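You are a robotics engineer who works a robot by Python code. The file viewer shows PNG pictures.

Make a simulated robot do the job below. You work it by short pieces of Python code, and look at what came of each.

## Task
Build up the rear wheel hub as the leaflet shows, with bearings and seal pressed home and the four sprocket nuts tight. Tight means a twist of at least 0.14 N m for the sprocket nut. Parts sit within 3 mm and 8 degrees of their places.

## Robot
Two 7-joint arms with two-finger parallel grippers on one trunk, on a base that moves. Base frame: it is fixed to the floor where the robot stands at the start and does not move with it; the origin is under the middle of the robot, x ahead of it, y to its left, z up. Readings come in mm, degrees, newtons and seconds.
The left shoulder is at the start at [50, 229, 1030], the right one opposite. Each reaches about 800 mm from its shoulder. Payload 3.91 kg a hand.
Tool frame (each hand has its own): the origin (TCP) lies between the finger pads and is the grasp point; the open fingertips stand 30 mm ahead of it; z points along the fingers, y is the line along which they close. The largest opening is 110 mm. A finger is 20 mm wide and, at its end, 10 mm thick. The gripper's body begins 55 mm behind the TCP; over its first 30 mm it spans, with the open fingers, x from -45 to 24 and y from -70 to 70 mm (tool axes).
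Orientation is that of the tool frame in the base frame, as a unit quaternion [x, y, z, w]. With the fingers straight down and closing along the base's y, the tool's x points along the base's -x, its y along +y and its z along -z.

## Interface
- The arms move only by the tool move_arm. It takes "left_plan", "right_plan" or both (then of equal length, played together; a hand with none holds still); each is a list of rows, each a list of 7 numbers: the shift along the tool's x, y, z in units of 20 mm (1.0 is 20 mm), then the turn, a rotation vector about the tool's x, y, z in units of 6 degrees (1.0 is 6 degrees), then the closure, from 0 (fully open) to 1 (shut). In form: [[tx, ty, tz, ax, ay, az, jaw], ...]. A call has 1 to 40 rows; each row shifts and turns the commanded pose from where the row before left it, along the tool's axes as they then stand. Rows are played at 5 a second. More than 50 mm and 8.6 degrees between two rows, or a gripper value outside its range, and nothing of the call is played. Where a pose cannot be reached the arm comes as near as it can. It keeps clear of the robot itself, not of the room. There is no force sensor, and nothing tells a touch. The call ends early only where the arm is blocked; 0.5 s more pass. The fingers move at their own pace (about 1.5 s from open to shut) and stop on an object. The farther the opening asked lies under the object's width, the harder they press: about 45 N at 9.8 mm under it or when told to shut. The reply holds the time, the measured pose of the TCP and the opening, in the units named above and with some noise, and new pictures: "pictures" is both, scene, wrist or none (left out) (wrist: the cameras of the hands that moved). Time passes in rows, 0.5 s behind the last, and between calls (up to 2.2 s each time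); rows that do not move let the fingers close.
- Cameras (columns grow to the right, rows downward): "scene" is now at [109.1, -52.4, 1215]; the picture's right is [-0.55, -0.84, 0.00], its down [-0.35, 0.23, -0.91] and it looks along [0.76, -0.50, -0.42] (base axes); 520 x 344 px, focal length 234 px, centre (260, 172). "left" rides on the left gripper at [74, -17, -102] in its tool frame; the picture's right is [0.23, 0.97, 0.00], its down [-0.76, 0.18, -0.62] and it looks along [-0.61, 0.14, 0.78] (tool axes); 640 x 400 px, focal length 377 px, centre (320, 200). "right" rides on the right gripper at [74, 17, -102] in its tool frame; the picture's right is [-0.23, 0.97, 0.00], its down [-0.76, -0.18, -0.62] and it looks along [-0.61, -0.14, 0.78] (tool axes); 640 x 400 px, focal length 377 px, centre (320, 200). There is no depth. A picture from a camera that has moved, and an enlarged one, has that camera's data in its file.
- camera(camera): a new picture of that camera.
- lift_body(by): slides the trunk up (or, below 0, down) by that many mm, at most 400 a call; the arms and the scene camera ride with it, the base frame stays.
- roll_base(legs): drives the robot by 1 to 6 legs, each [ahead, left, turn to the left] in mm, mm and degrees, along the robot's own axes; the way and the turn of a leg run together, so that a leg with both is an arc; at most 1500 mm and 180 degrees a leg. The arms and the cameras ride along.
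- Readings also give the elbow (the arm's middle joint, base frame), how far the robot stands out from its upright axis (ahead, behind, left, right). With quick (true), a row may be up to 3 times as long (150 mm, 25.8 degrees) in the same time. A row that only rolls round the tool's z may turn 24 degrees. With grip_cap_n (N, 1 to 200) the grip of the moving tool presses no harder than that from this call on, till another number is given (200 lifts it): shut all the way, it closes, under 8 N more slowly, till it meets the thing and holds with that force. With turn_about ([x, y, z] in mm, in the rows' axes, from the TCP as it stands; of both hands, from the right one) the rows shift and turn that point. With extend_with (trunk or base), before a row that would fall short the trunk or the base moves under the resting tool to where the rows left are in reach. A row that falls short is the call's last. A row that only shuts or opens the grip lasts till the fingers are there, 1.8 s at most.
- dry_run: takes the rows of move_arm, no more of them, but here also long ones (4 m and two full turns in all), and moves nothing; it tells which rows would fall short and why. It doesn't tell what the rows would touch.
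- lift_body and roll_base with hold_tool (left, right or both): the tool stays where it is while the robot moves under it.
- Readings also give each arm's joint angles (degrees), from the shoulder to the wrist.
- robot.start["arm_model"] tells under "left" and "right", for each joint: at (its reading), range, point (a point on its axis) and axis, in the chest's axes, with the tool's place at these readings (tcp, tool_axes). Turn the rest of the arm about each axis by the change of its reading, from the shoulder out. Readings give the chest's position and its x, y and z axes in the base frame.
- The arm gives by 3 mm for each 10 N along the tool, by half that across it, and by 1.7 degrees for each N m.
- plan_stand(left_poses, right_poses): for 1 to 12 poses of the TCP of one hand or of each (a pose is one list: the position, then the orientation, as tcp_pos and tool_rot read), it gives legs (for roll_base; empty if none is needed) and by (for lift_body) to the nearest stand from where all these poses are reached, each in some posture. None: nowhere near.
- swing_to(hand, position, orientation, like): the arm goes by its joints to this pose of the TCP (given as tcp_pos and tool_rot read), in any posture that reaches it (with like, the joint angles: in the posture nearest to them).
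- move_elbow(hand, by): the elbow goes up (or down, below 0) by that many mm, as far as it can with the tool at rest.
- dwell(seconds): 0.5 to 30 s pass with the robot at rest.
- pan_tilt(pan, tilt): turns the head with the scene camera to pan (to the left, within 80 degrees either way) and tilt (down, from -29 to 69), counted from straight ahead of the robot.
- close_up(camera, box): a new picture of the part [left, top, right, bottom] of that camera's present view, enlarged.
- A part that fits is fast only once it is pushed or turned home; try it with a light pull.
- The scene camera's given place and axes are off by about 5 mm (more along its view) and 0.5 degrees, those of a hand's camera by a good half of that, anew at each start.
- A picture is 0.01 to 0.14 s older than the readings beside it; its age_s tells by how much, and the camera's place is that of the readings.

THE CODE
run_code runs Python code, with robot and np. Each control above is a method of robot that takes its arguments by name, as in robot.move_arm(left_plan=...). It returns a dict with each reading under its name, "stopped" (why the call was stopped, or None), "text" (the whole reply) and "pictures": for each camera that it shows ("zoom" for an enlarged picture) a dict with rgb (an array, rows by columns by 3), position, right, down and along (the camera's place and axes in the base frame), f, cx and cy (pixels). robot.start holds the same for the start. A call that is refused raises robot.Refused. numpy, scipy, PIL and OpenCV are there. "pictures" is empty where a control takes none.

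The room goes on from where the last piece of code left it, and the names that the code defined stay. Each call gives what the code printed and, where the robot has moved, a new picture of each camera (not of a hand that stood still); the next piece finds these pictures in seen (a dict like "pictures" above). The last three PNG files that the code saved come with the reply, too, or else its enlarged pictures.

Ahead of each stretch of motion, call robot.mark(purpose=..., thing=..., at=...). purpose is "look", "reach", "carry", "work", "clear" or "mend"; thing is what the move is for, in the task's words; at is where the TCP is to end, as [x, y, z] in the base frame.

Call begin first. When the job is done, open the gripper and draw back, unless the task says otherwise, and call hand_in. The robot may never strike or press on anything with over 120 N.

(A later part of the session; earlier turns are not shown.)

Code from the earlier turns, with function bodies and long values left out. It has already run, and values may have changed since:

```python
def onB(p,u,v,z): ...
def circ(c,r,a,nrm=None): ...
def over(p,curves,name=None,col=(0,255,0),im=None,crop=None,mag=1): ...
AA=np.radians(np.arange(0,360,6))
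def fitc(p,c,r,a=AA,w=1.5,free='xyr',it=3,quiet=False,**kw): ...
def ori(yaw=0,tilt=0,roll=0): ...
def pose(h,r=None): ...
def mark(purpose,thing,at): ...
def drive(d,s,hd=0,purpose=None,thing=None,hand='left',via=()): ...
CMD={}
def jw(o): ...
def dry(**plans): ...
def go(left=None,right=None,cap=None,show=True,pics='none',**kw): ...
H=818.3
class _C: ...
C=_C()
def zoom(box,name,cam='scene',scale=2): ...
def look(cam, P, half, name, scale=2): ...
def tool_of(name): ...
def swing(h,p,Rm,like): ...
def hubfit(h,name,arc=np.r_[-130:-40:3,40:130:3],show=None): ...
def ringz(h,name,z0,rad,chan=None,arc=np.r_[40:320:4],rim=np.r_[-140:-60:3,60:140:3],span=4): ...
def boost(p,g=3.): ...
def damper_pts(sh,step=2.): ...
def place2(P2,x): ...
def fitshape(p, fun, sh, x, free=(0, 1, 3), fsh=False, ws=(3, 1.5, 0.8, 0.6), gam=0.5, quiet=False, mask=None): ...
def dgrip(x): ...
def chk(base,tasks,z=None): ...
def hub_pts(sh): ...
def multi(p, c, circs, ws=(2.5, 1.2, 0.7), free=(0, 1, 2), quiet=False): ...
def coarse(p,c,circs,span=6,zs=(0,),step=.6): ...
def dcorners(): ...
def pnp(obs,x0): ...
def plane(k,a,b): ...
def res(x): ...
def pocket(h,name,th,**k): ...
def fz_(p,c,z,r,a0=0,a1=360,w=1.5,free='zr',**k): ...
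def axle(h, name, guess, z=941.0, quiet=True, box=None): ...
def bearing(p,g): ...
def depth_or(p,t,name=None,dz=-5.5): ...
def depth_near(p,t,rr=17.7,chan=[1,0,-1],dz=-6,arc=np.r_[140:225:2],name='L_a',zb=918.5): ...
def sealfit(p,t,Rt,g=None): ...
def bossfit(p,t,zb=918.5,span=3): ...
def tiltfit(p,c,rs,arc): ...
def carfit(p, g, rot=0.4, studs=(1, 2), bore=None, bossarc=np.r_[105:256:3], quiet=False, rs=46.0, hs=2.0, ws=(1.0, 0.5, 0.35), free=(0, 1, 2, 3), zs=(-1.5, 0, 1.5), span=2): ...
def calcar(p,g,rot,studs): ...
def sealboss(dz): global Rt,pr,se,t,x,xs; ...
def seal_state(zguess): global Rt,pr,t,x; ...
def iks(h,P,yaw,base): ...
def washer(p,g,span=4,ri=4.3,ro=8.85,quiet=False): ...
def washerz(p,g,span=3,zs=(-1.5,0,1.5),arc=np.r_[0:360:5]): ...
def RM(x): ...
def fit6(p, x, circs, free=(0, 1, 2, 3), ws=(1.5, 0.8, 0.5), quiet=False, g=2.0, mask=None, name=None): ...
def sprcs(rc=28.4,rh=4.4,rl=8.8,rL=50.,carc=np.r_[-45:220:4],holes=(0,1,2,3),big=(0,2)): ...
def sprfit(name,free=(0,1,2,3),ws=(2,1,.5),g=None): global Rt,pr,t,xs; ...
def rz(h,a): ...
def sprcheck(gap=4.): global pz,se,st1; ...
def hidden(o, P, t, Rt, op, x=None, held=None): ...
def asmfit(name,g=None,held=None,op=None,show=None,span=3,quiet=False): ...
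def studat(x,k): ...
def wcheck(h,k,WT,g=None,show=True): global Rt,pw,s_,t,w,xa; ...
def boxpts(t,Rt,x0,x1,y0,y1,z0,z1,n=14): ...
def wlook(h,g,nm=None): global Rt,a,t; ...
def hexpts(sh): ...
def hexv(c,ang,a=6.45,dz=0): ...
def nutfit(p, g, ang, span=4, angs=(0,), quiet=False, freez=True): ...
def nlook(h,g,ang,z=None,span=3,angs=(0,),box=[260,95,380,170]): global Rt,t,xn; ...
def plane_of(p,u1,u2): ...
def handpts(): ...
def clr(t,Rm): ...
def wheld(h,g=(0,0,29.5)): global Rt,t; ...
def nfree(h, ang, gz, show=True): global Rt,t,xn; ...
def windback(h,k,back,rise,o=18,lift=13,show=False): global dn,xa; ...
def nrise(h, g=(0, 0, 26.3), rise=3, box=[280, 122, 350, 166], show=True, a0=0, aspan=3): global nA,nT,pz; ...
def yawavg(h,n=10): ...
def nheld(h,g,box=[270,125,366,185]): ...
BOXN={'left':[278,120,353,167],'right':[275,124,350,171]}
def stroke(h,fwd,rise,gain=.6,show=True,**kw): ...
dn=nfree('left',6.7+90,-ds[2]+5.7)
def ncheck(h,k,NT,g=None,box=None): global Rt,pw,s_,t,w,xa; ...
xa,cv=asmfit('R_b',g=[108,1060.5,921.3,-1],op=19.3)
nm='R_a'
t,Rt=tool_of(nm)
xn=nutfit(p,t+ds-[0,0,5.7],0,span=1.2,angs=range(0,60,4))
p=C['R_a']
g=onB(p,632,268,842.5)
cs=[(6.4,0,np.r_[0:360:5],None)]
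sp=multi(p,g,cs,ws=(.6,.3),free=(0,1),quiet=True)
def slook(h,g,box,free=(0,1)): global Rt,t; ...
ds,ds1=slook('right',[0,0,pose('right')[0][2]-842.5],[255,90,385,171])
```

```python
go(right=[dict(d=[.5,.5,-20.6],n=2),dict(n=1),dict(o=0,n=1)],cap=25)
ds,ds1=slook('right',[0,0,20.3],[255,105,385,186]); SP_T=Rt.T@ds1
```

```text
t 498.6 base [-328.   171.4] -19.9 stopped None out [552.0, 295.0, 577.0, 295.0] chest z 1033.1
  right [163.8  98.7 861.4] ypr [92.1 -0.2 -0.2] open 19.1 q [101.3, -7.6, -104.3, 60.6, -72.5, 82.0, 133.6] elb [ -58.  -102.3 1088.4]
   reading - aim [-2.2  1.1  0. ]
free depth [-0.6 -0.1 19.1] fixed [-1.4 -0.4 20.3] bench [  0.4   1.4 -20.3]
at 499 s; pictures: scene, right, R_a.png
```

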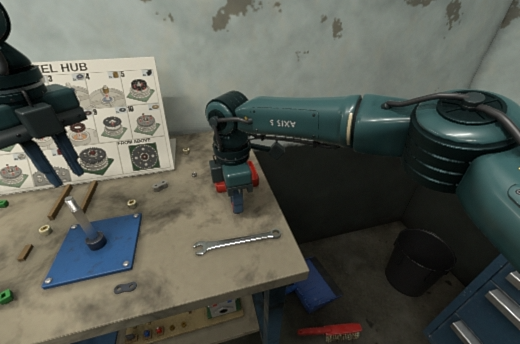

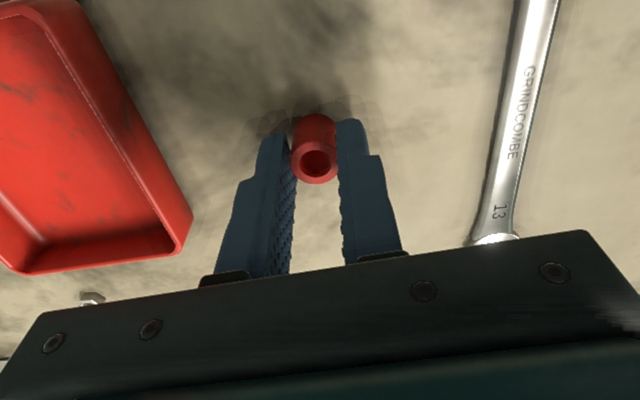

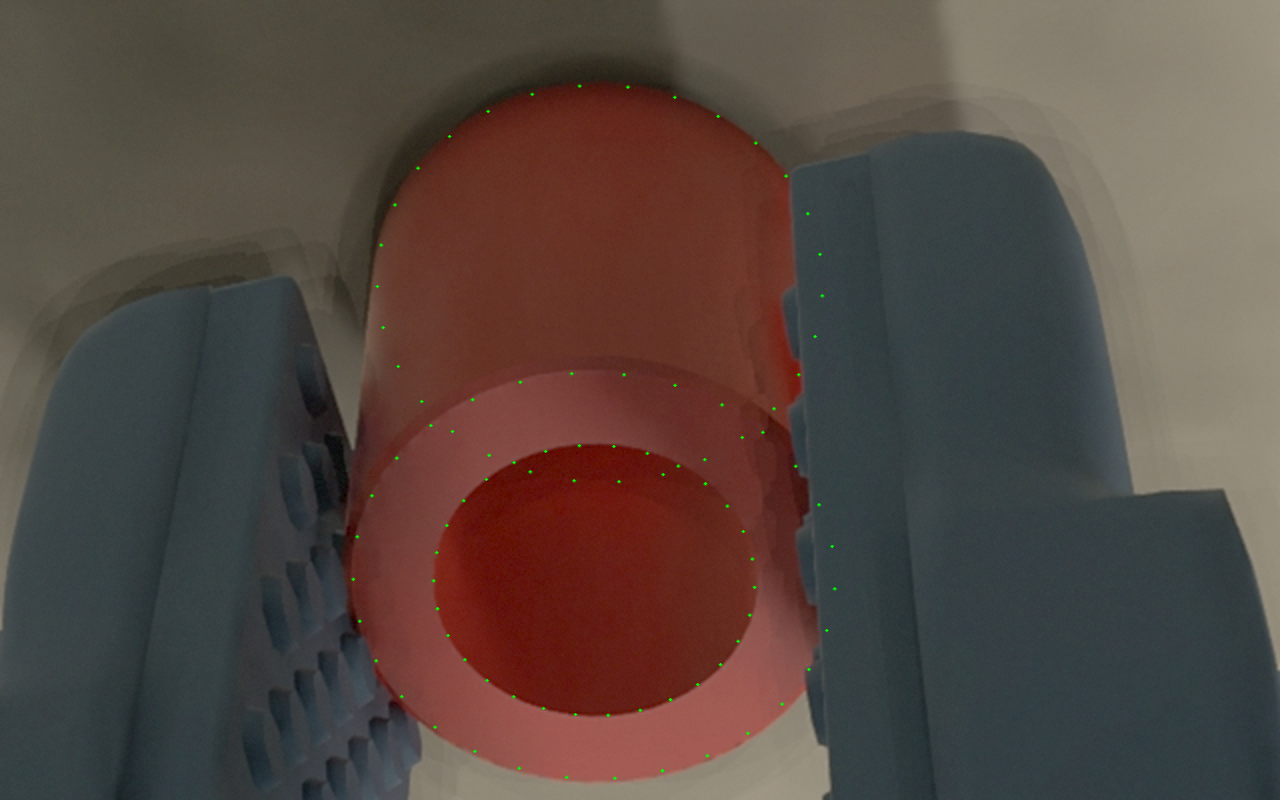

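```python
print(SP_T)
g3=np.array([322.6,185.0]); yaw3=22.9-90+300
wr=[dict(d=[0,0,25],n=1),dict(p=[155,85,955],n=2),dict(p=[110,20,1002],n=2),dict(p=[-40,-240,1005],n=7)]
wl=[dict(n=4),dict(p=[305,205,990],R=ori(yaw3),n=6),dict(p=[g3[0]-2,g3[1]+2,945],n=2),dict(p=[g3[0],g3[1],890],n=2),dict(p=[g3[0],g3[1],868],n=2)]
dry(left=wl,right=wr)
mark('reach','sprocket nut',[g3[0],g3[1],851.5])
go(left=wl,right=wr)
x2=nlook('left',g3,22.9,span=5)
```

```text
[-0.6 -0.1 19.1]
16 rows: every row is in reach
t 502.9 base [-328.   171.4] -19.9 stopped None out [670.0, 295.0, 414.0, 553.0] chest z 1033.6
  left [321.1 186.  866.8] ypr [-127.    -0.1    0. ] open 20.2 q [103.6, 24.9, -115.4, 55.0, -68.4, 81.7, 98.5] elb [  98.   386.7 1089.2]
  right [ -38.4 -236.7 1003.8] ypr [92.1 -0.2 -0.2] open 19.1 q [120.8, 59.9, -98.7, 105.4, -70.4, 103.1, 114.7] elb [-308.1 -351.8 1120.3]
   reading - aim [-1.5  1.  -1.2]
   reading - aim [ 1.6  3.3 -1.2]
[320.9 183.1 866. ] [-127.1    0.1    0. ]
nut [324.1 184.1 824.8  22.5] AF if free 13.12 bore [-0.  0.  0.] dia 8.70
in tool [ 2.7  1.9 41.2] by size [ 3.1  1.8 40.5] turn vs hand -0.4
at 503 s; pictures: scene, right, left, L_a.png
```

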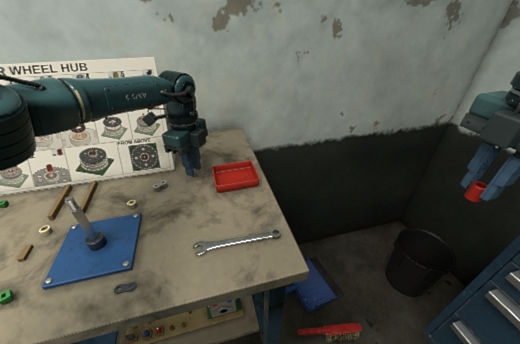

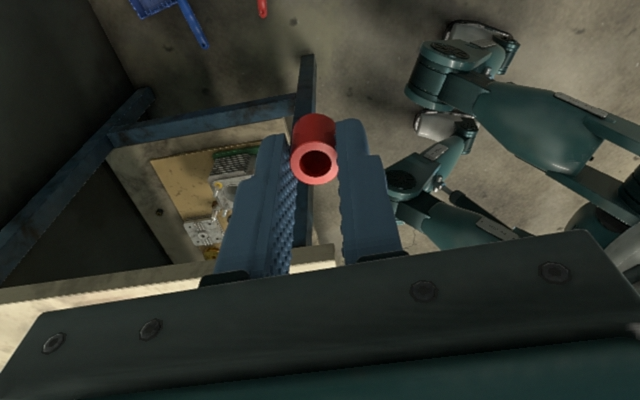

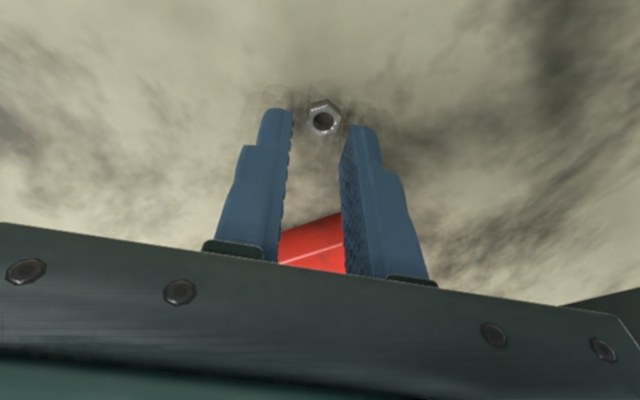

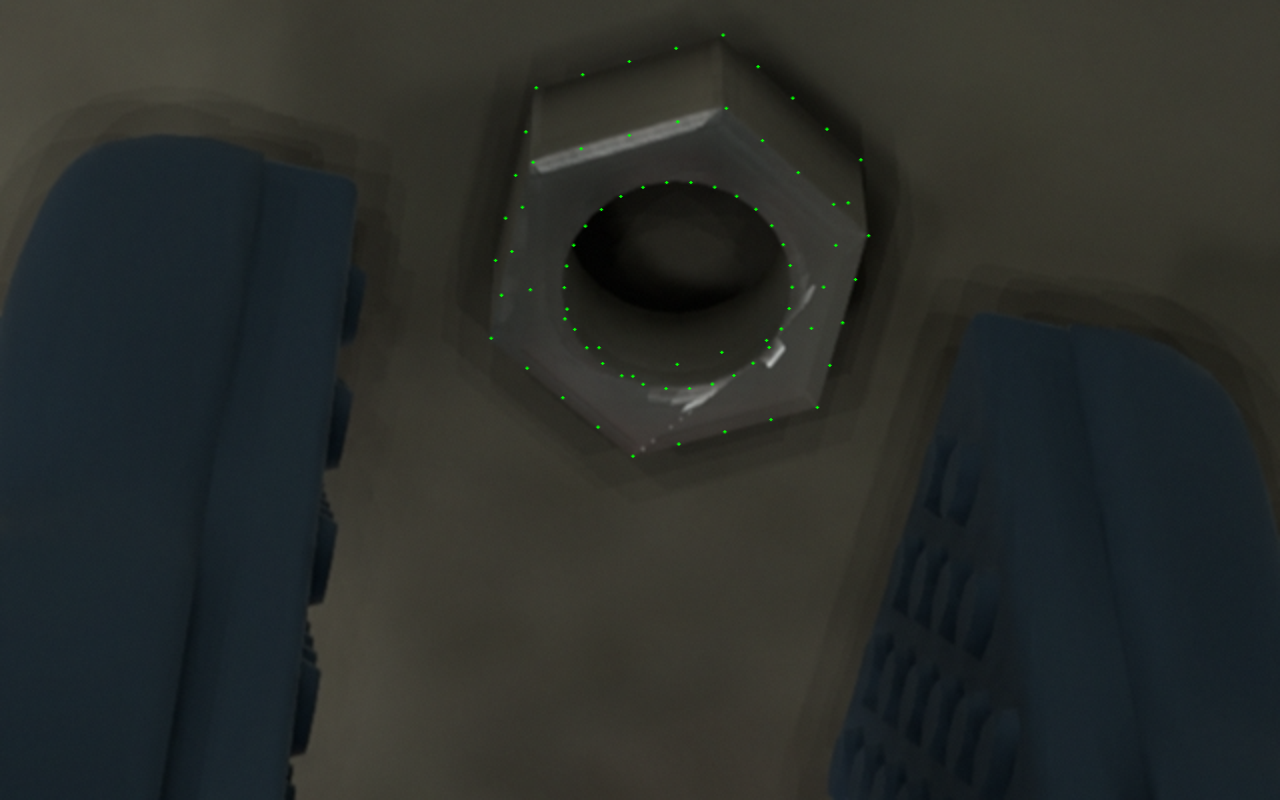

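```python
go(left=[dict(d=[2.8,.8,-6],n=1),dict(d=[0,0,-9.1],n=2)])
t_=pose('left')[0]
x2=nlook('left',t_[:2]+[0,-1],22.6,span=3,z=H+6.5,box=[270,112,366,172])
```

```text
t 503.9 base [-328.   171.4] -19.9 stopped None out [674.0, 295.0, 410.0, 553.0] chest z 1033.6
  left [325.4 184.9 852.2] ypr [-127.    -0.1    0. ] open 20.2 q [101.8, 24.2, -115.5, 53.2, -68.8, 80.6, 97.5] elb [ 100.6  383.9 1085.2]
   reading - aim [-0.  -0.9 -0.7]
[326.  183.2 850.8] [-126.9    0.1   -0.1]
nut [324.9 184.6 824.8  22.8] AF if free 13.08 bore [-0. -0.  0.] dia 8.67
in tool [ 0.4 -1.6 26. ] by size [ 0.5 -1.7 25.8] turn vs hand -0.3
at 504 s; pictures: scene, left, L_a.png
```

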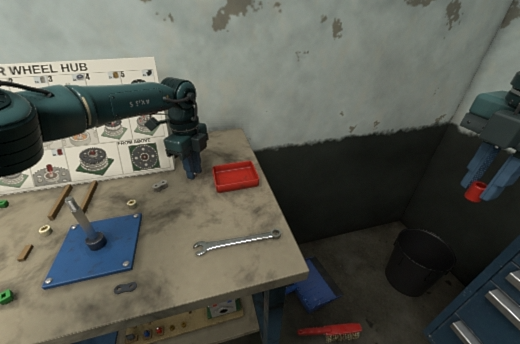

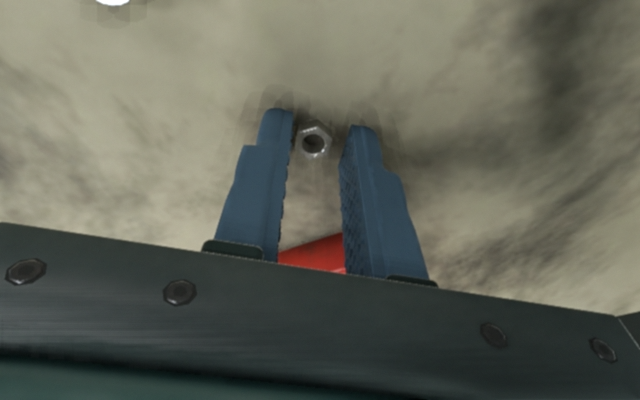

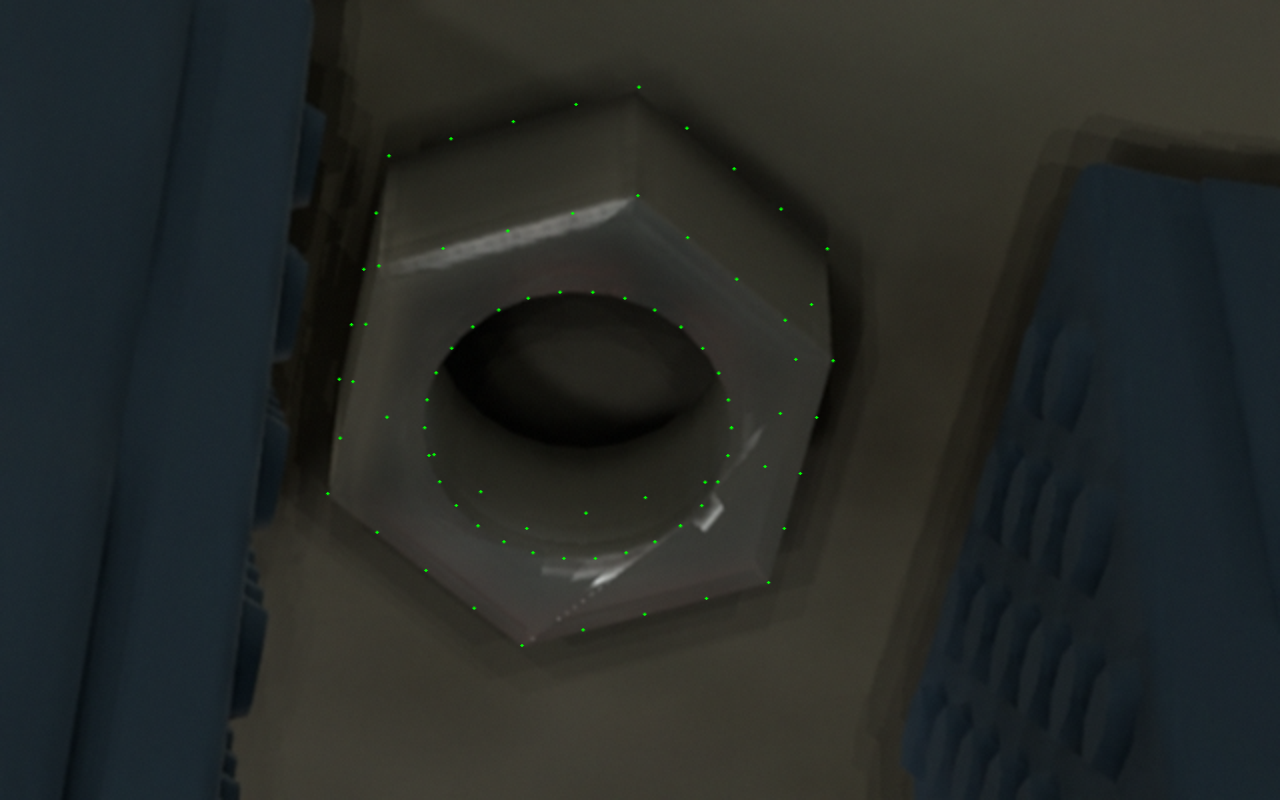

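```python
go(left=[dict(o=0,n=1)],cap=25)
NL_T=nheld('left',[0.4,0,26.],box=[270,115,366,175])
```

```text
t 504.9 base [-328.   171.4] -19.9 stopped None out [674.0, 295.0, 411.0, 553.0] chest z 1033.6
  left [325.4 185.  852.2] ypr [-127.    -0.1    0. ] open 12.4 q [101.8, 24.2, -115.5, 53.2, -68.8, 80.6, 97.5] elb [ 100.6  383.9 1085.2]
   reading - aim [-0.  -0.8 -0.7]
free depth [-0.2 -0.1 26.1] fixed [-0.1 -0.1 26. ] tool z 850.8
at 505 s; pictures: scene, left, L_a.png
```

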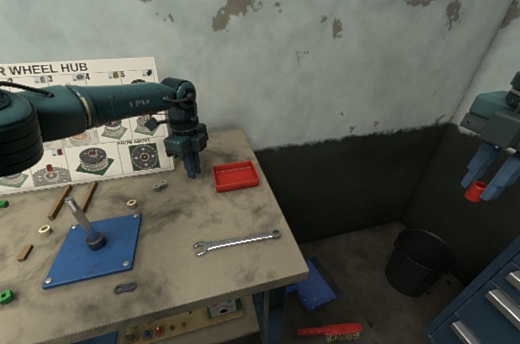

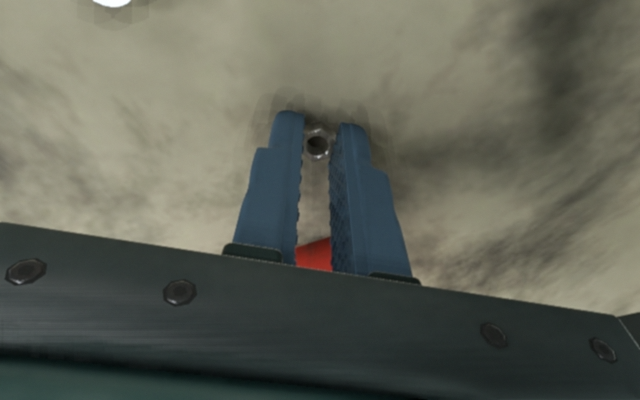

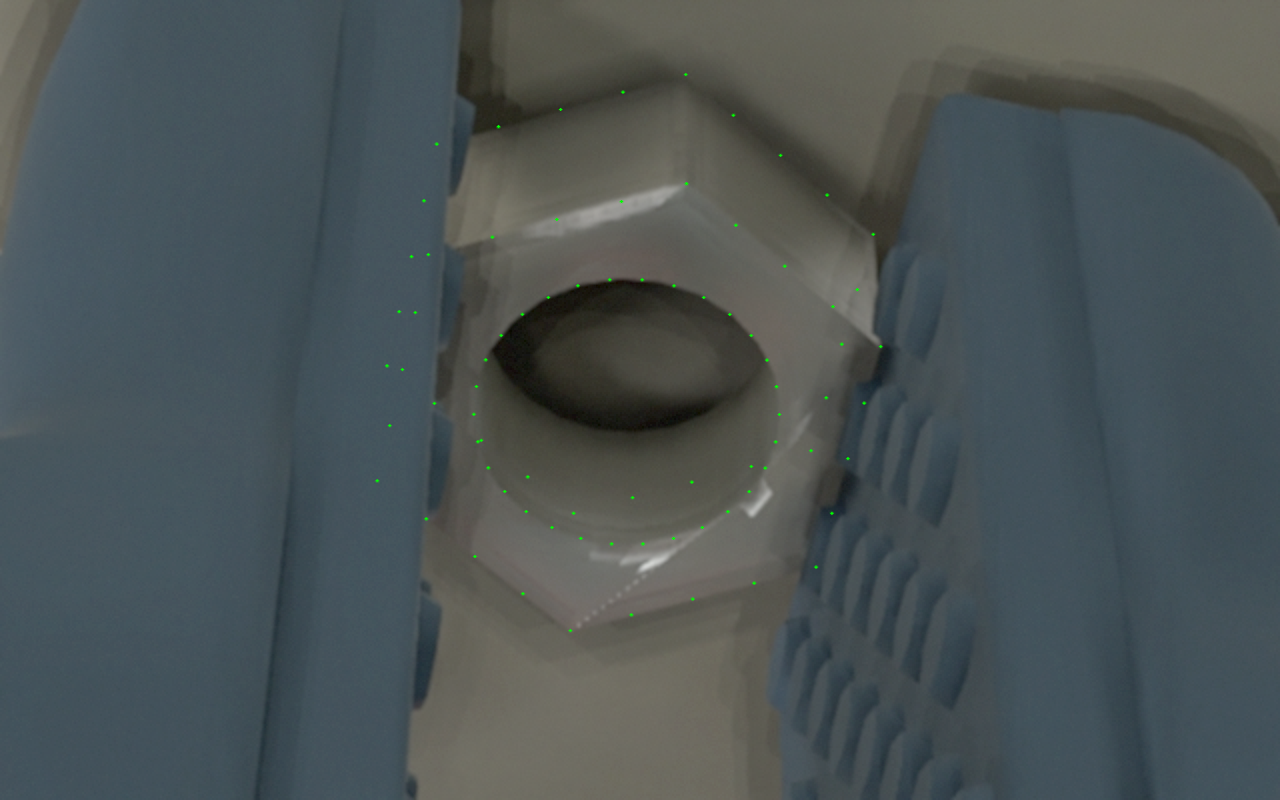

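```python
wl=[dict(d=[0,0,25],n=1),dict(p=[300,172,945],R=ori(240),n=2),dict(p=[240,135,1000],R=ori(250),n=2),dict(p=[156,79,1005],R=ori(260),n=3)]
dry(left=wl)
mark('carry','sprocket nut',[156,79,1005])
go(left=wl)
drive(-348,950,0,'carry','sprocket nut','left',via=[(-356,360,0)])
NL_T=nheld('left',NL_T,box=[270,115,366,175])
```

```text
8 rows: every row is in reach
t 507.0 base [-328.   171.4] -19.9 stopped None out [548.0, 295.0, 379.0, 553.0] chest z 1033.2
  left [ 154.8   79.  1005.1] ypr [-100.1   -0.2    0.1] open 12.4 q [124.8, 18.3, -112.0, 80.0, -56.2, 87.6, 154.2] elb [  54.7  360.1 1197.2]
   reading - aim [-1.2 -0.   0.1]
t 514.4 base [-350.4  963.9] 0.0 stopped None out [548.0, 295.0, 380.0, 552.0] chest z 1033.2
  left [ 138.2 1038.1 1005.9] ypr [-80.2  -0.2   0.1] open 12.4 q [124.7, 18.3, -112.0, 80.0, -56.2, 87.6, 154.0] elb [ -50.4 1271.2 1195.9]
  right [  63.7  673.4 1004.5] ypr [112.1  -0.1  -0.1] open 19.1 q [120.8, 59.8, -98.7, 105.4, -70.3, 103.2, 114.7] elb [-149.   472.1 1119.5]
free depth [ 0.2 -0.2 25.2] fixed [-0.2 -0.1 26. ] tool z 1005.1
at 514 s; pictures: scene, right, left, L_a.png
```

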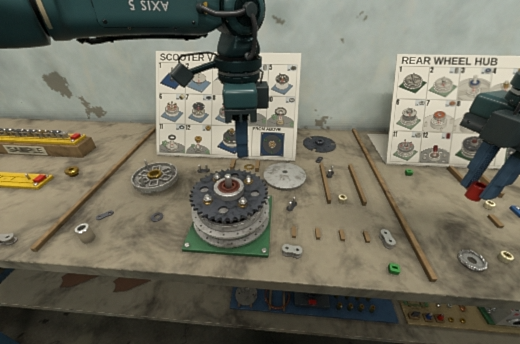

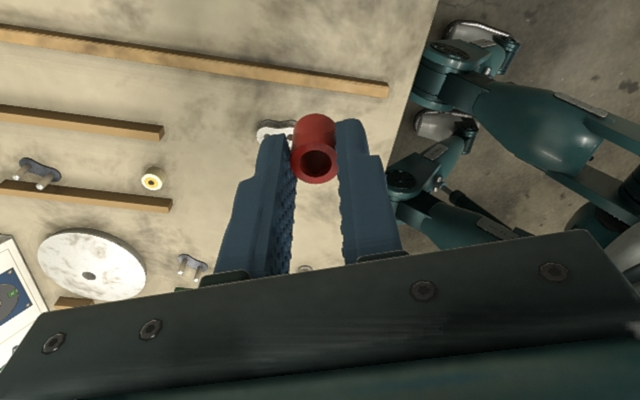

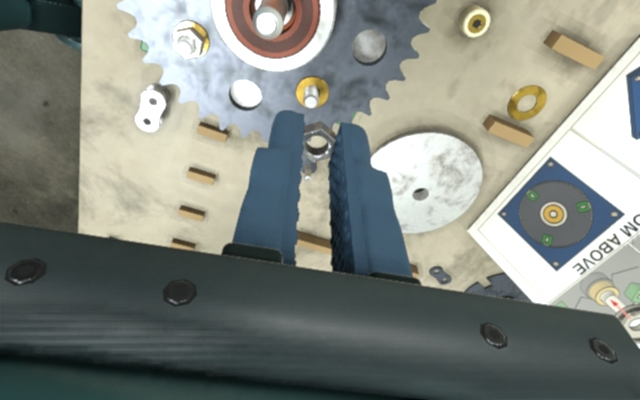

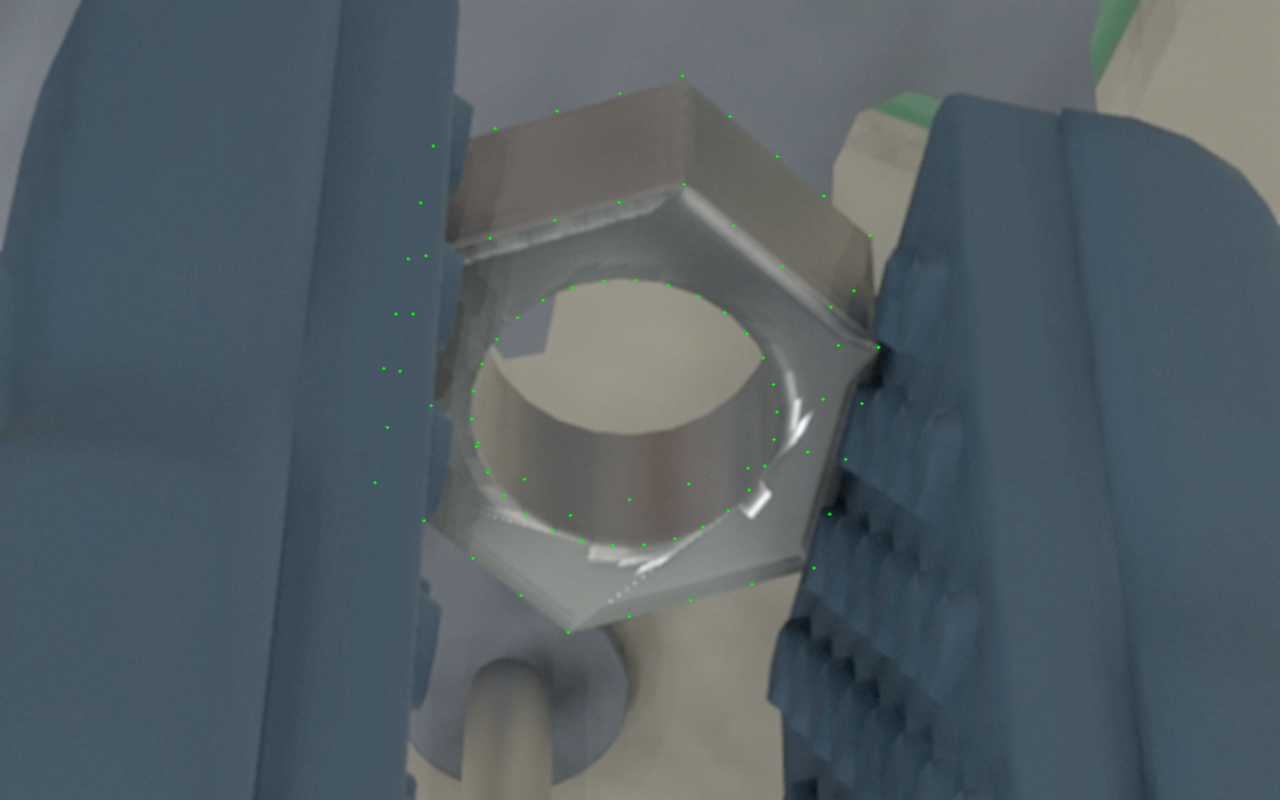

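```python
NL_T=np.array([-.1,-.1,25.9])
pw=zoom([160,0,480,200],'L_b','left'); t,Rt=tool_of('L_b')
xa,cv=asmfit('L_b',g=[107,1060,920.5,-1.4],held=(NL_T,7.5,6.5),op=12.6,span=4)
s3=studat(xa,3); dlt=s3-(t+Rt@NL_T); print(t,s3,dlt)
go(left=[dict(d=[dlt[0],dlt[1],-28],R=ori(281),n=2),dict(d=[0,0,dlt[2]+28+6.5+3.5],n=2),dict(n=1)])
e=ncheck('left',3,NL_T)
```

```text
fit [ 106.63 1061.44  921.87   -1.58    0.      0.  ] 280 mad 0.074 bias [-0.02, -0.03, 0.07, 0.17, 0.05, -0.01, 0.03]
[ 138.  1036.9 1005.1] [ 138.2 1028.   921.6] [  0.3  -8.9 -57.7]
t 515.6 base [-350.5  963.6] 0.0 stopped None out [549.0, 295.0, 376.0, 553.0] chest z 1033.2
  left [ 139.9 1028.5  960.4] ypr [-79.1  -0.2   0.3] open 12.4 q [121.2, 17.7, -113.9, 83.0, -58.9, 82.1, 157.4] elb [ -39.3 1265.6 1182.2]
   reading - aim [ 1.4 -0.7  2.2]
fit [ 107.09 1059.81  922.56   -1.15    0.      0.  ] 189 mad 0.055 bias [-0.03, -0.04, -0.02, 0.19, 0.04, -0.16]
stud - nut top [ -0.4  -0.2 -11.7] nut in tool [-0.1 -0.1 25.9] [-79.1  -0.2   0.1]
at 516 s; pictures: scene, left, L_a.png
```

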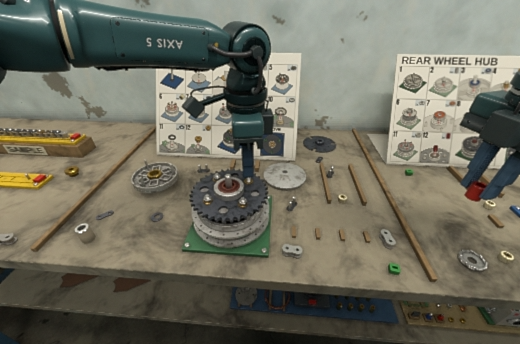

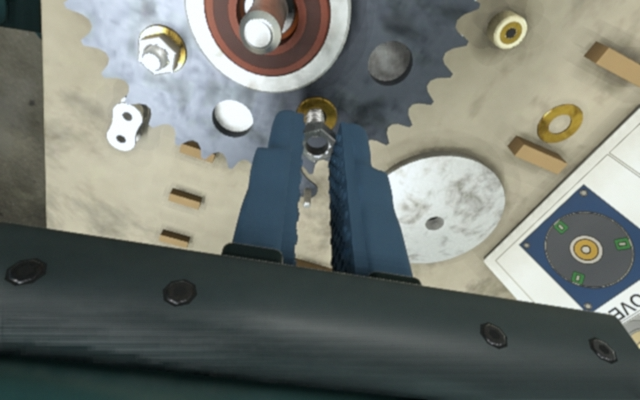

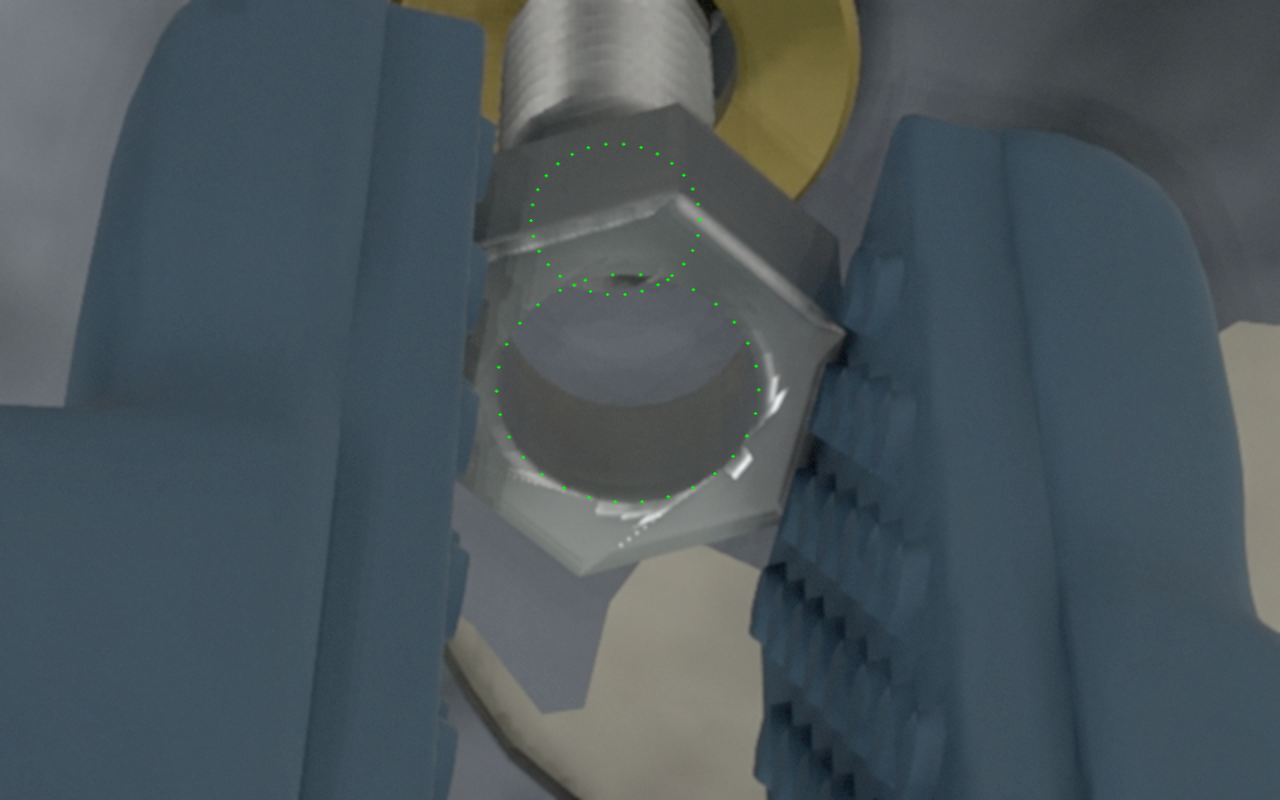

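```python
go(left=[dict(d=[-.3,0,-3.4],n=2),dict(d=[0,0,-4.8],n=2)])
e=ncheck('left',3,NL_T)
if e[2]>-4.8 and np.linalg.norm(e[:2])<1.2:
    go(left=[dict(d=[.5*e[0],.5*e[1],e[2]-1.3-1.4],n=3)])
    rs=nrise('left',g=NL_T,rise=.8,box=BOXN['left'])
```

```text
t 516.8 base [-350.5  963.6] 0.0 stopped None out [548.0, 295.0, 377.0, 552.0] chest z 1033.2
  left [ 138.5 1026.9  950.4] ypr [-79.3  -0.2   0.3] open 12.4 q [120.5, 17.8, -114.3, 83.9, -59.5, 80.9, 157.9] elb [ -37.1 1267.5 1177.8]
   reading - aim [ 0.3 -2.3  0.4]
fit [ 107.28 1060.61  921.38   -1.25    0.      0.  ] 182 mad 0.054 bias [-0.04, -0.03, -0.0, 0.04, -0.19]
stud - nut top [ 0.3  1.1 -1.9] nut in tool [-0.1 -0.1 25.9] [-79.3  -0.2   0.1]
t 517.6 base [-350.5  963.6] 0.0 stopped None out [549.0, 295.0, 377.0, 553.0] chest z 1033.1
  left [ 139.4 1028.2  946.5] ypr [-79.3  -0.2   0.1] open 12.2 q [120.1, 17.8, -114.5, 83.9, -59.7, 80.6, 157.8] elb [ -34.8 1267.2 1179.5]
   reading - aim [ 1.  -1.6  1. ]
rise 0.64 nut in tool [-0.1 -0.1 25.9] nut turned in fingers 0.0 (clockwise +) yaw -79.3
at 518 s; pictures: scene, left, L_a.png
```

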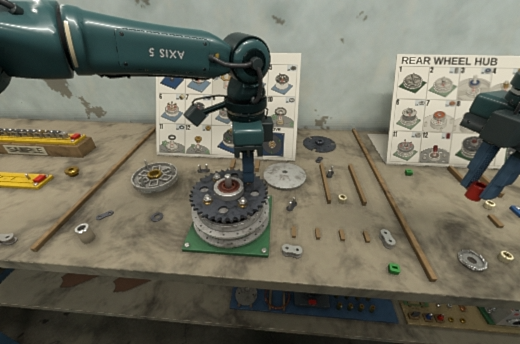

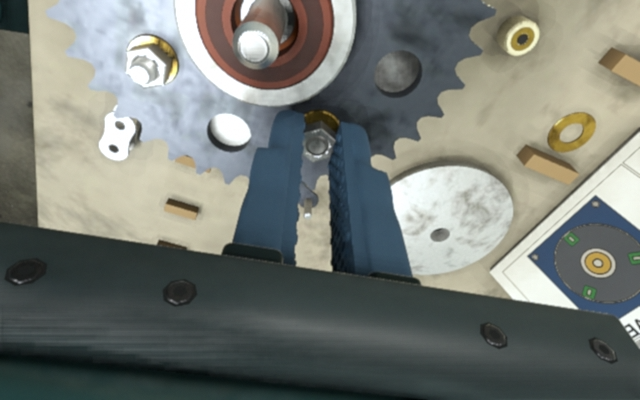

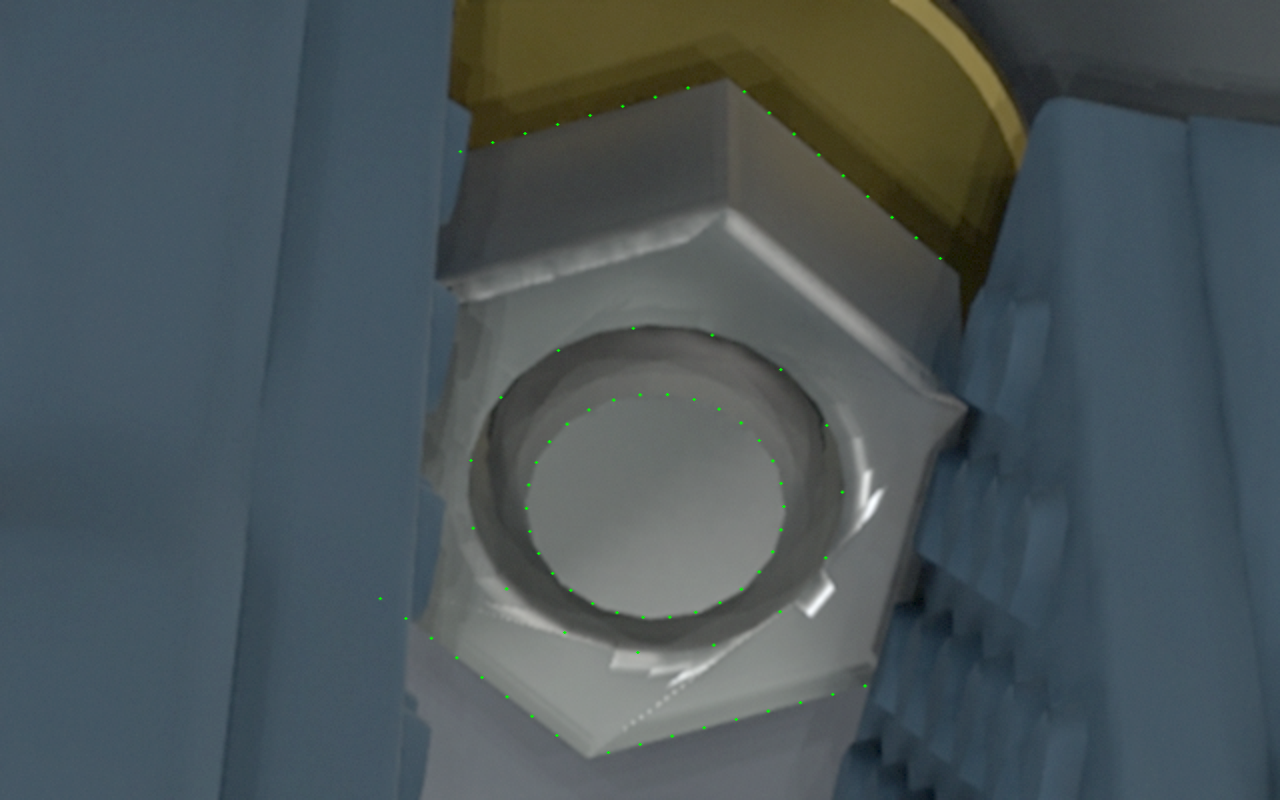

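```python
wl=[dict(d=[0,0,-.8],spin=8,n=1),dict(spin=292,n=13)]
dry(left=wl)
mark('work','sprocket nut',CMD['left'][0])
go(left=wl,cap=200)
rs=nrise('left',rise=1.7,box=BOXN['left'],show=False)
if rs>1.3:
    windback('left',3,300,1.7,lift=13.5)
    if np.linalg.norm(dn[:2])<2.2 and 35<-dn[2]<43:
        dn[2]-=.2; rs=stroke('left',300,1.7)
```

```text
14 rows: every row is in reach
t 520.9 base [-350.5  963.6] 0.0 stopped None out [537.0, 295.0, 384.0, 553.0] chest z 1033.0
  left [ 138.1 1027.   946.3] ypr [-19.3  -0.2  -0.1] open 12.0 q [101.7, 21.4, -87.9, 83.9, -79.5, 97.5, -135.9] elb [  -8.7 1283.9 1093.2]
   reading - aim [-0.2 -2.7  1.6]
rise 1.70 nut in tool [-0.8 -0.1 26.3] nut turned in fingers -0.0 (clockwise +) yaw -19.2
t 524.6 base [-350.5  963.6] 0.0 stopped None out [549.0, 295.0, 376.0, 552.0] chest z 1032.9
  left [ 139.3 1029.   958.7] ypr [-78.6  -0.2  -0. ] open 17.9 q [121.9, 17.6, -115.0, 83.3, -57.9, 81.2, 157.6] elb [ -39.6 1265.2 1181.7]
   reading - aim [ 0.9 -0.7  0.5]
fit [ 106.87 1059.54  921.43   -0.56    0.      0.  ] 178 mad 0.060 bias [-0.02, -0.04, -0.01, 0.18, 0.09, 0.03, -0.12]
stud - tool [  0.4  -0.3 -35.6]
nut [ 138.6 1026.7  919.4   11.3] AF if free 12.95 bore [ 0. -0.  0.] dia 8.64
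nut - tool [ -0.   -0.3 -37.3] in tool [-0.4 -0.  37.3] by size [-1.   0.1 38.5] turn vs hand -0.1
t 528.9 base [-350.5  963.6] 0.0 stopped None out [538.0, 295.0, 384.0, 553.0] chest z 1034.9
  left [ 139.6 1029.2  945.5] ypr [-19.3  -0.3  -0. ] open 12.0 q [101.8, 21.4, -88.5, 83.9, -79.3, 97.1, -136.1] elb [ -12.1 1282.1 1095.5]
   reading - aim [ 1.3 -0.4 -0.4]
rise 2.66 nut in tool [-0.2 -0.1 26.3] nut turned in fingers -0.1 (clockwise +) yaw -19.3
at 529 s; pictures: scene, left, L_a.png
```

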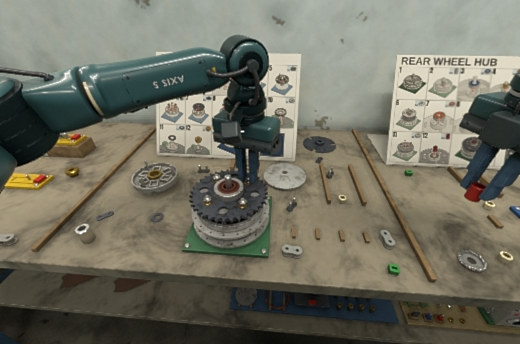

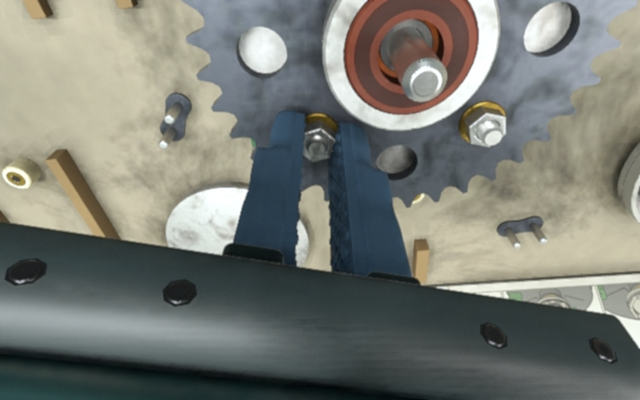

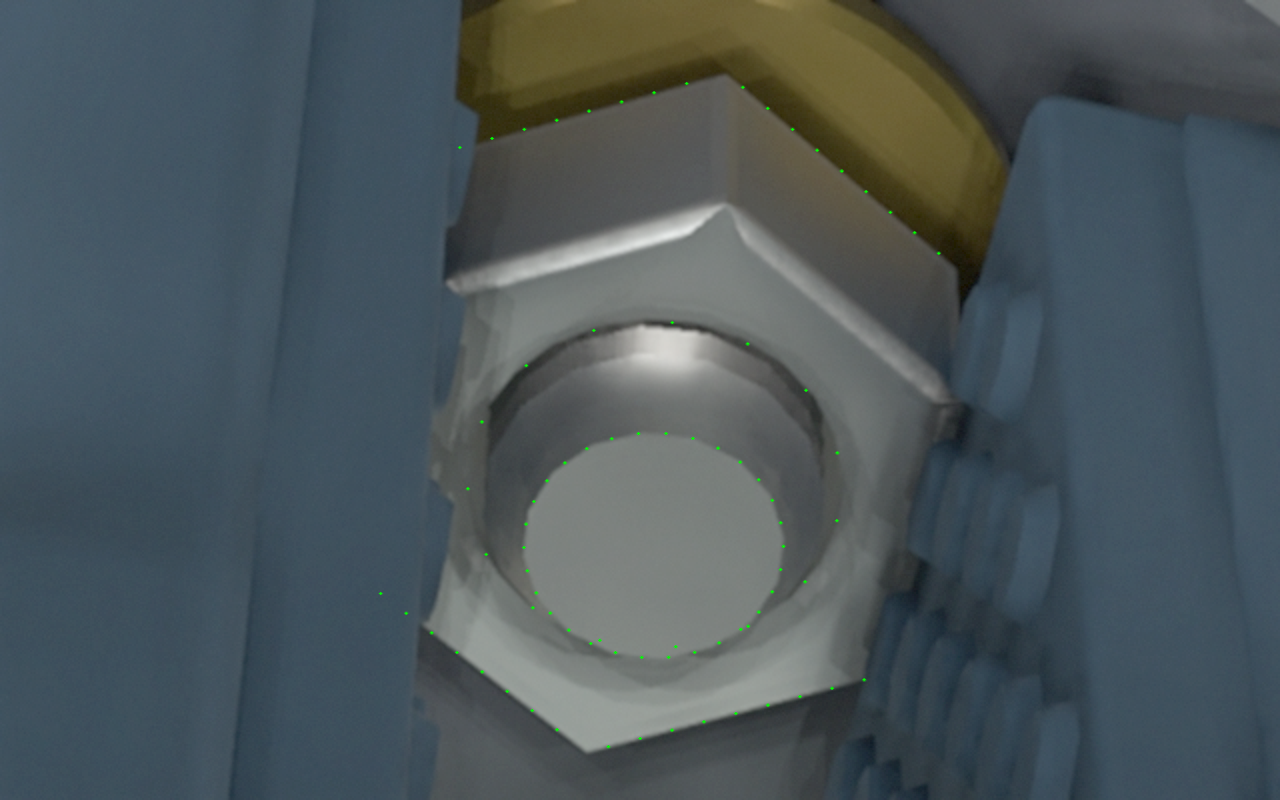

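```python
ok=True
for r0 in (2.72,3.76):
    windback('left',3,300,r0)
    if not (np.linalg.norm(dn[:2])<2.2 and 35<-dn[2]<43): print('check!'); ok=False; break
    dn[2]-=.6
    rs=stroke('left',300,r0)
    if abs(rs-r0-1.04)>.4: print('rise off'); ok=False; break
if ok:
    windback('left',3,300,4.8)
    if np.linalg.norm(dn[:2])<2.2 and 35<-dn[2]<43:
        dn[2]-=.4
        rs=stroke('left',281,4.8,a0=-10,aspan=12)
        yawavg('left',1)
```

```text
t 532.6 base [-350.5  963.6] 0.0 stopped None out [549.0, 295.0, 376.0, 552.0] chest z 1032.1
  left [ 137.9 1029.5  958.4] ypr [-78.9   0.1   0.1] open 18.0 q [122.5, 17.5, -116.0, 83.4, -57.2, 80.5, 157.0] elb [ -44.2 1267.  1188.7]
   reading - aim [-0.5 -0.1 -0.5]
fit [ 107.22 1058.79  920.46    0.27    0.      0.  ] 172 mad 0.067 bias [-0.06, -0.02, 0.1, 0.09, 0.02, 0.0, -0.17]
stud - tool [  0.2  -1.4 -36.9]
nut [ 139.9 1026.4  917.4   12.3] AF if free 13.10 bore [-0.2 -0.1  0. ] dia 8.48
nut - tool [  0.2  -1.4 -39.6] in tool [-1.4 -0.1 39.6] by size [-1.1 -0.2 39.1] turn vs hand 1.1
t 536.9 base [-350.5  963.6] 0.0 stopped None out [536.0, 295.0, 384.0, 553.0] chest z 1034.9
  left [ 138.3 1028.4  943.9] ypr [-19.1  -0.1   0.1] open 11.6 q [101.9, 21.5, -88.8, 84.5, -79.5, 96.7, -135.6] elb [ -12.2 1287.1 1095.5]
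   reading - aim [-0.2 -0.4 -0.1]
rise 3.72 nut in tool [-0.5 -0.2 26.3] nut turned in fingers -0.4 (clockwise +) yaw -19.2
t 540.5 base [-350.5  963.6] 0.0 stopped None out [549.0, 295.0, 373.0, 552.0] chest z 1032.8
  left [ 138.3 1028.9  955.3] ypr [-78.9   0.2   0. ] open 18.0 q [123.8, 16.7, -118.3, 83.7, -55.4, 78.7, 156.3] elb [ -46.3 1262.7 1193.6]
   reading - aim [-0.2  0.2 -1.7]
fit [ 106.46 1059.76  921.71    0.04    0.      0.  ] 173 mad 0.056 bias [-0.01, -0.05, -0.01, 0.27, 0.05, 0.05, 0.16]
stud - tool [  0.3   0.5 -33.8]
nut [ 138.6 1027.3  917.6   12.5] AF if free 12.98 bore [-0.  -0.1  0. ] dia 8.56
nut - tool [ -0.1   0.5 -37.5] in tool [ 0.7 -0.  37.5] by size [ 0.2  0.1 38.4] turn vs hand 1.3
t 544.9 base [-350.5  963.6] 0.0 stopped None out [537.0, 295.0, 383.0, 553.0] chest z 1034.6
  left [ 138.  1028.3  944.8] ypr [-19.1  -0.2  -0.1] open 11.9 q [102.7, 21.5, -89.9, 84.1, -78.4, 96.0, -136.0] elb [ -12.  1284.6 1099.2]
   reading - aim [-0.4 -0.8  0.7]
rise 4.84 nut in tool [ 0.6 -0.3 26.3] nut turned in fingers -0.3 (clockwise +) yaw -19.1
t 549.0 base [-350.5  963.6] 0.0 stopped None out [549.0, 295.0, 371.0, 552.0] chest z 1031.4
  left [ 140.1 1027.7  957.3] ypr [-78.8   0.2   0.1] open 17.7 q [124.4, 16.4, -119.1, 83.4, -54.6, 78.4, 155.9] elb [ -45.9 1257.8 1192.1]
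   reading - aim [ 1.6 -1.3  0.2]
fit [ 107.25 1059.29  922.01   -1.17    0.      0.  ] 168 mad 0.052 bias [-0.01, -0.02, -0.01, 0.18, 0.01, 0.05, -0.21]
stud - tool [ -0.4   0.2 -34.7]
nut [ 138.7 1026.1  916.9   10.7] AF if free 12.98 bore [-0.1  0.   0. ] dia 8.35
nut - tool [ -0.9   0.1 -39.5] in tool [ 0.4 -0.9 39.5] by size [-0.1 -0.8 40.5] turn vs hand -0.5
t 553.1 base [-350.5  963.6] 0.0 stopped None out [535.0, 295.0, 385.0, 553.0] chest z 1031.5
  left [ 137.6 1027.1  941.8] ypr [ 1.  -0.1  0.1] open 12.3 q [103.9, 21.5, -91.6, 84.4, -77.3, 94.8, -115.8] elb [ -16.1 1286.1 1102.9]
   reading - aim [-0.3 -2.  -0.7]
rise 5.62 nut in tool [-0.8 -0.2 26.3] nut turned in fingers -4.3 (clockwise +) yaw 1.1
yaw - aim 1.09 +- 0.00 pos - aim [-0.5 -1.9 -1.9]
at 553 s; pictures: scene, left, L_a.png
```

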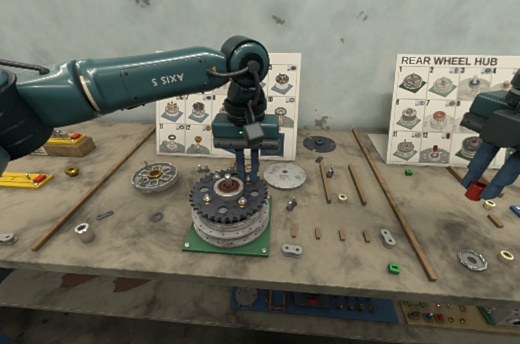

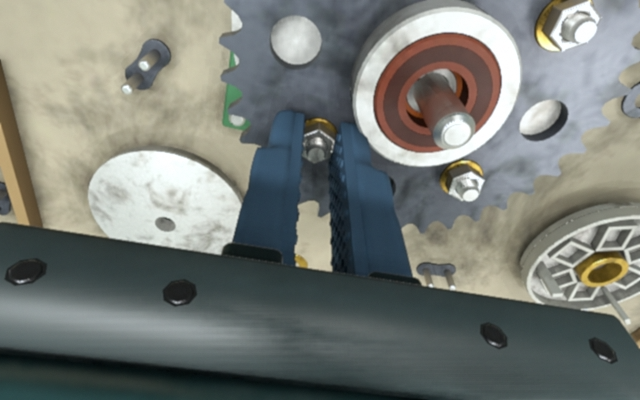

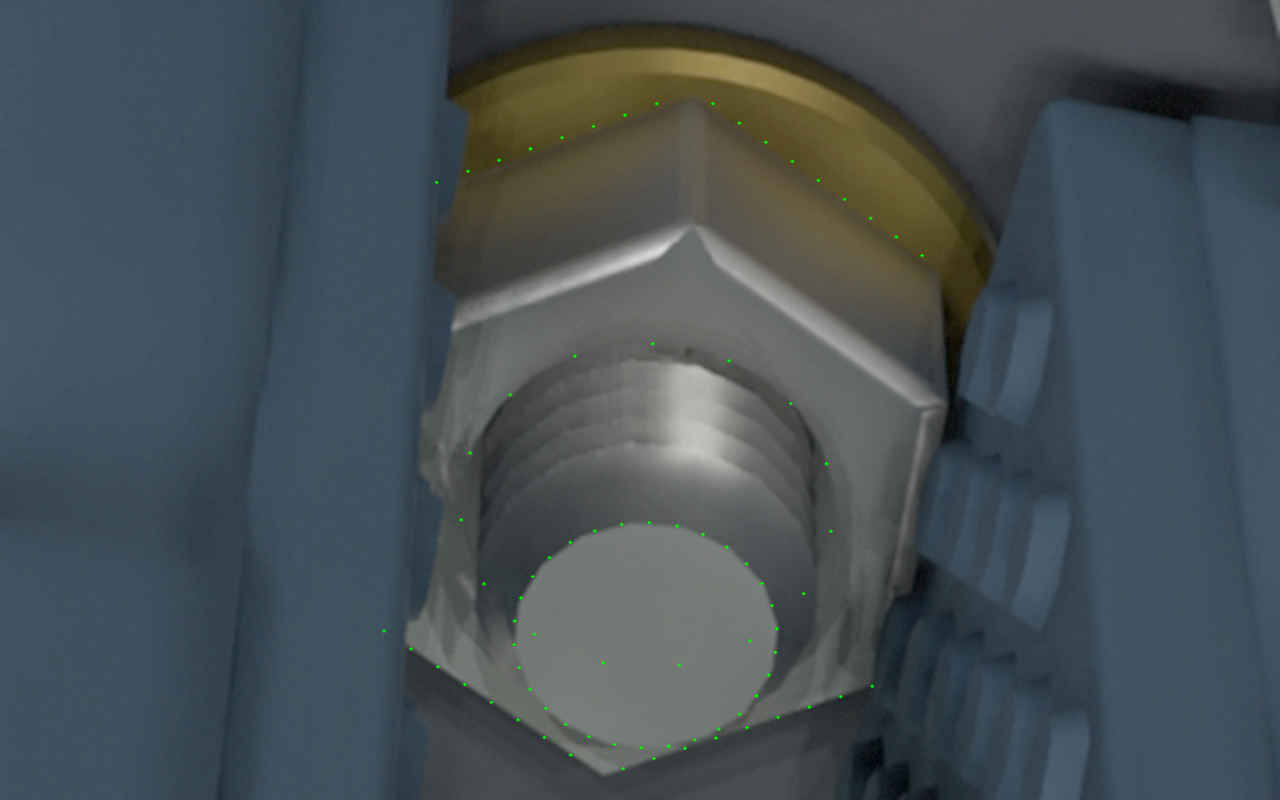

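```python
go(left=[dict(spin=24,n=2)])
rs=nrise('left',rise=5.7,box=BOXN['left'],a0=-27,aspan=7.5,show=False)
mark('clear','sprocket nut',CMD['left'][0]+[0,0,16])
go(left=[dict(o=20,n=1),dict(d=[0,0,17],n=1)])
pw=zoom([150,0,490,212],'L_b','left'); xa,cv=asmfit('L_b',g=[107,1060,921.3,-1],op=20.3); ds=studat(xa,3)-tool_of('L_b')[0]; print('stud - tool',ds)
dn=nfree('left',6+90,-ds[2]+5.7)
```

```text
t 553.8 base [-350.5  963.6] 0.0 stopped None out [537.0, 295.0, 384.0, 553.0] chest z 1031.5
  left [ 139.  1028.8  943.6] ypr [-23.5  -0.2   0. ] open 13.5 q [102.6, 21.5, -89.8, 84.4, -78.6, 96.0, -140.2] elb [ -14.2 1286.9 1096.3]
   reading - aim [ 1.1 -0.4  1.1]
rise 5.62 nut in tool [-0.  -0.1 26.3] nut turned in fingers -29.2 (clockwise +) yaw -23.4
t 554.9 base [-350.5  963.6] 0.0 stopped None out [536.0, 295.0, 382.0, 552.0] chest z 1031.5
  left [ 137.9 1027.5  959.3] ypr [-23.7  -0.    0. ] open 20.4 q [104.1, 21.1, -88.8, 83.4, -77.5, 97.7, -140.5] elb [ -12.4 1279.9 1105.7]
   reading - aim [ 0.  -1.6 -0.2]
fit [ 107.   1061.86  922.15   -1.64    0.      0.  ] 253 mad 0.044 bias [0.01, -0.02, 0.09, 0.02, 0.03, 0.01, -0.02]
stud - tool [  1.    0.6 -37.1]
nut [ 138.6 1028.4  916.1   96.8] AF if free 13.09 bore [-0.1  0.   0. ] dia 8.69
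nut - tool [  1.    0.7 -42.9] in tool [-0.7  1.1 42.9] by size [-0.6  1.  42.5] turn vs hand -29.6
at 555 s; pictures: scene, left, L_b.png, L_a.png
```

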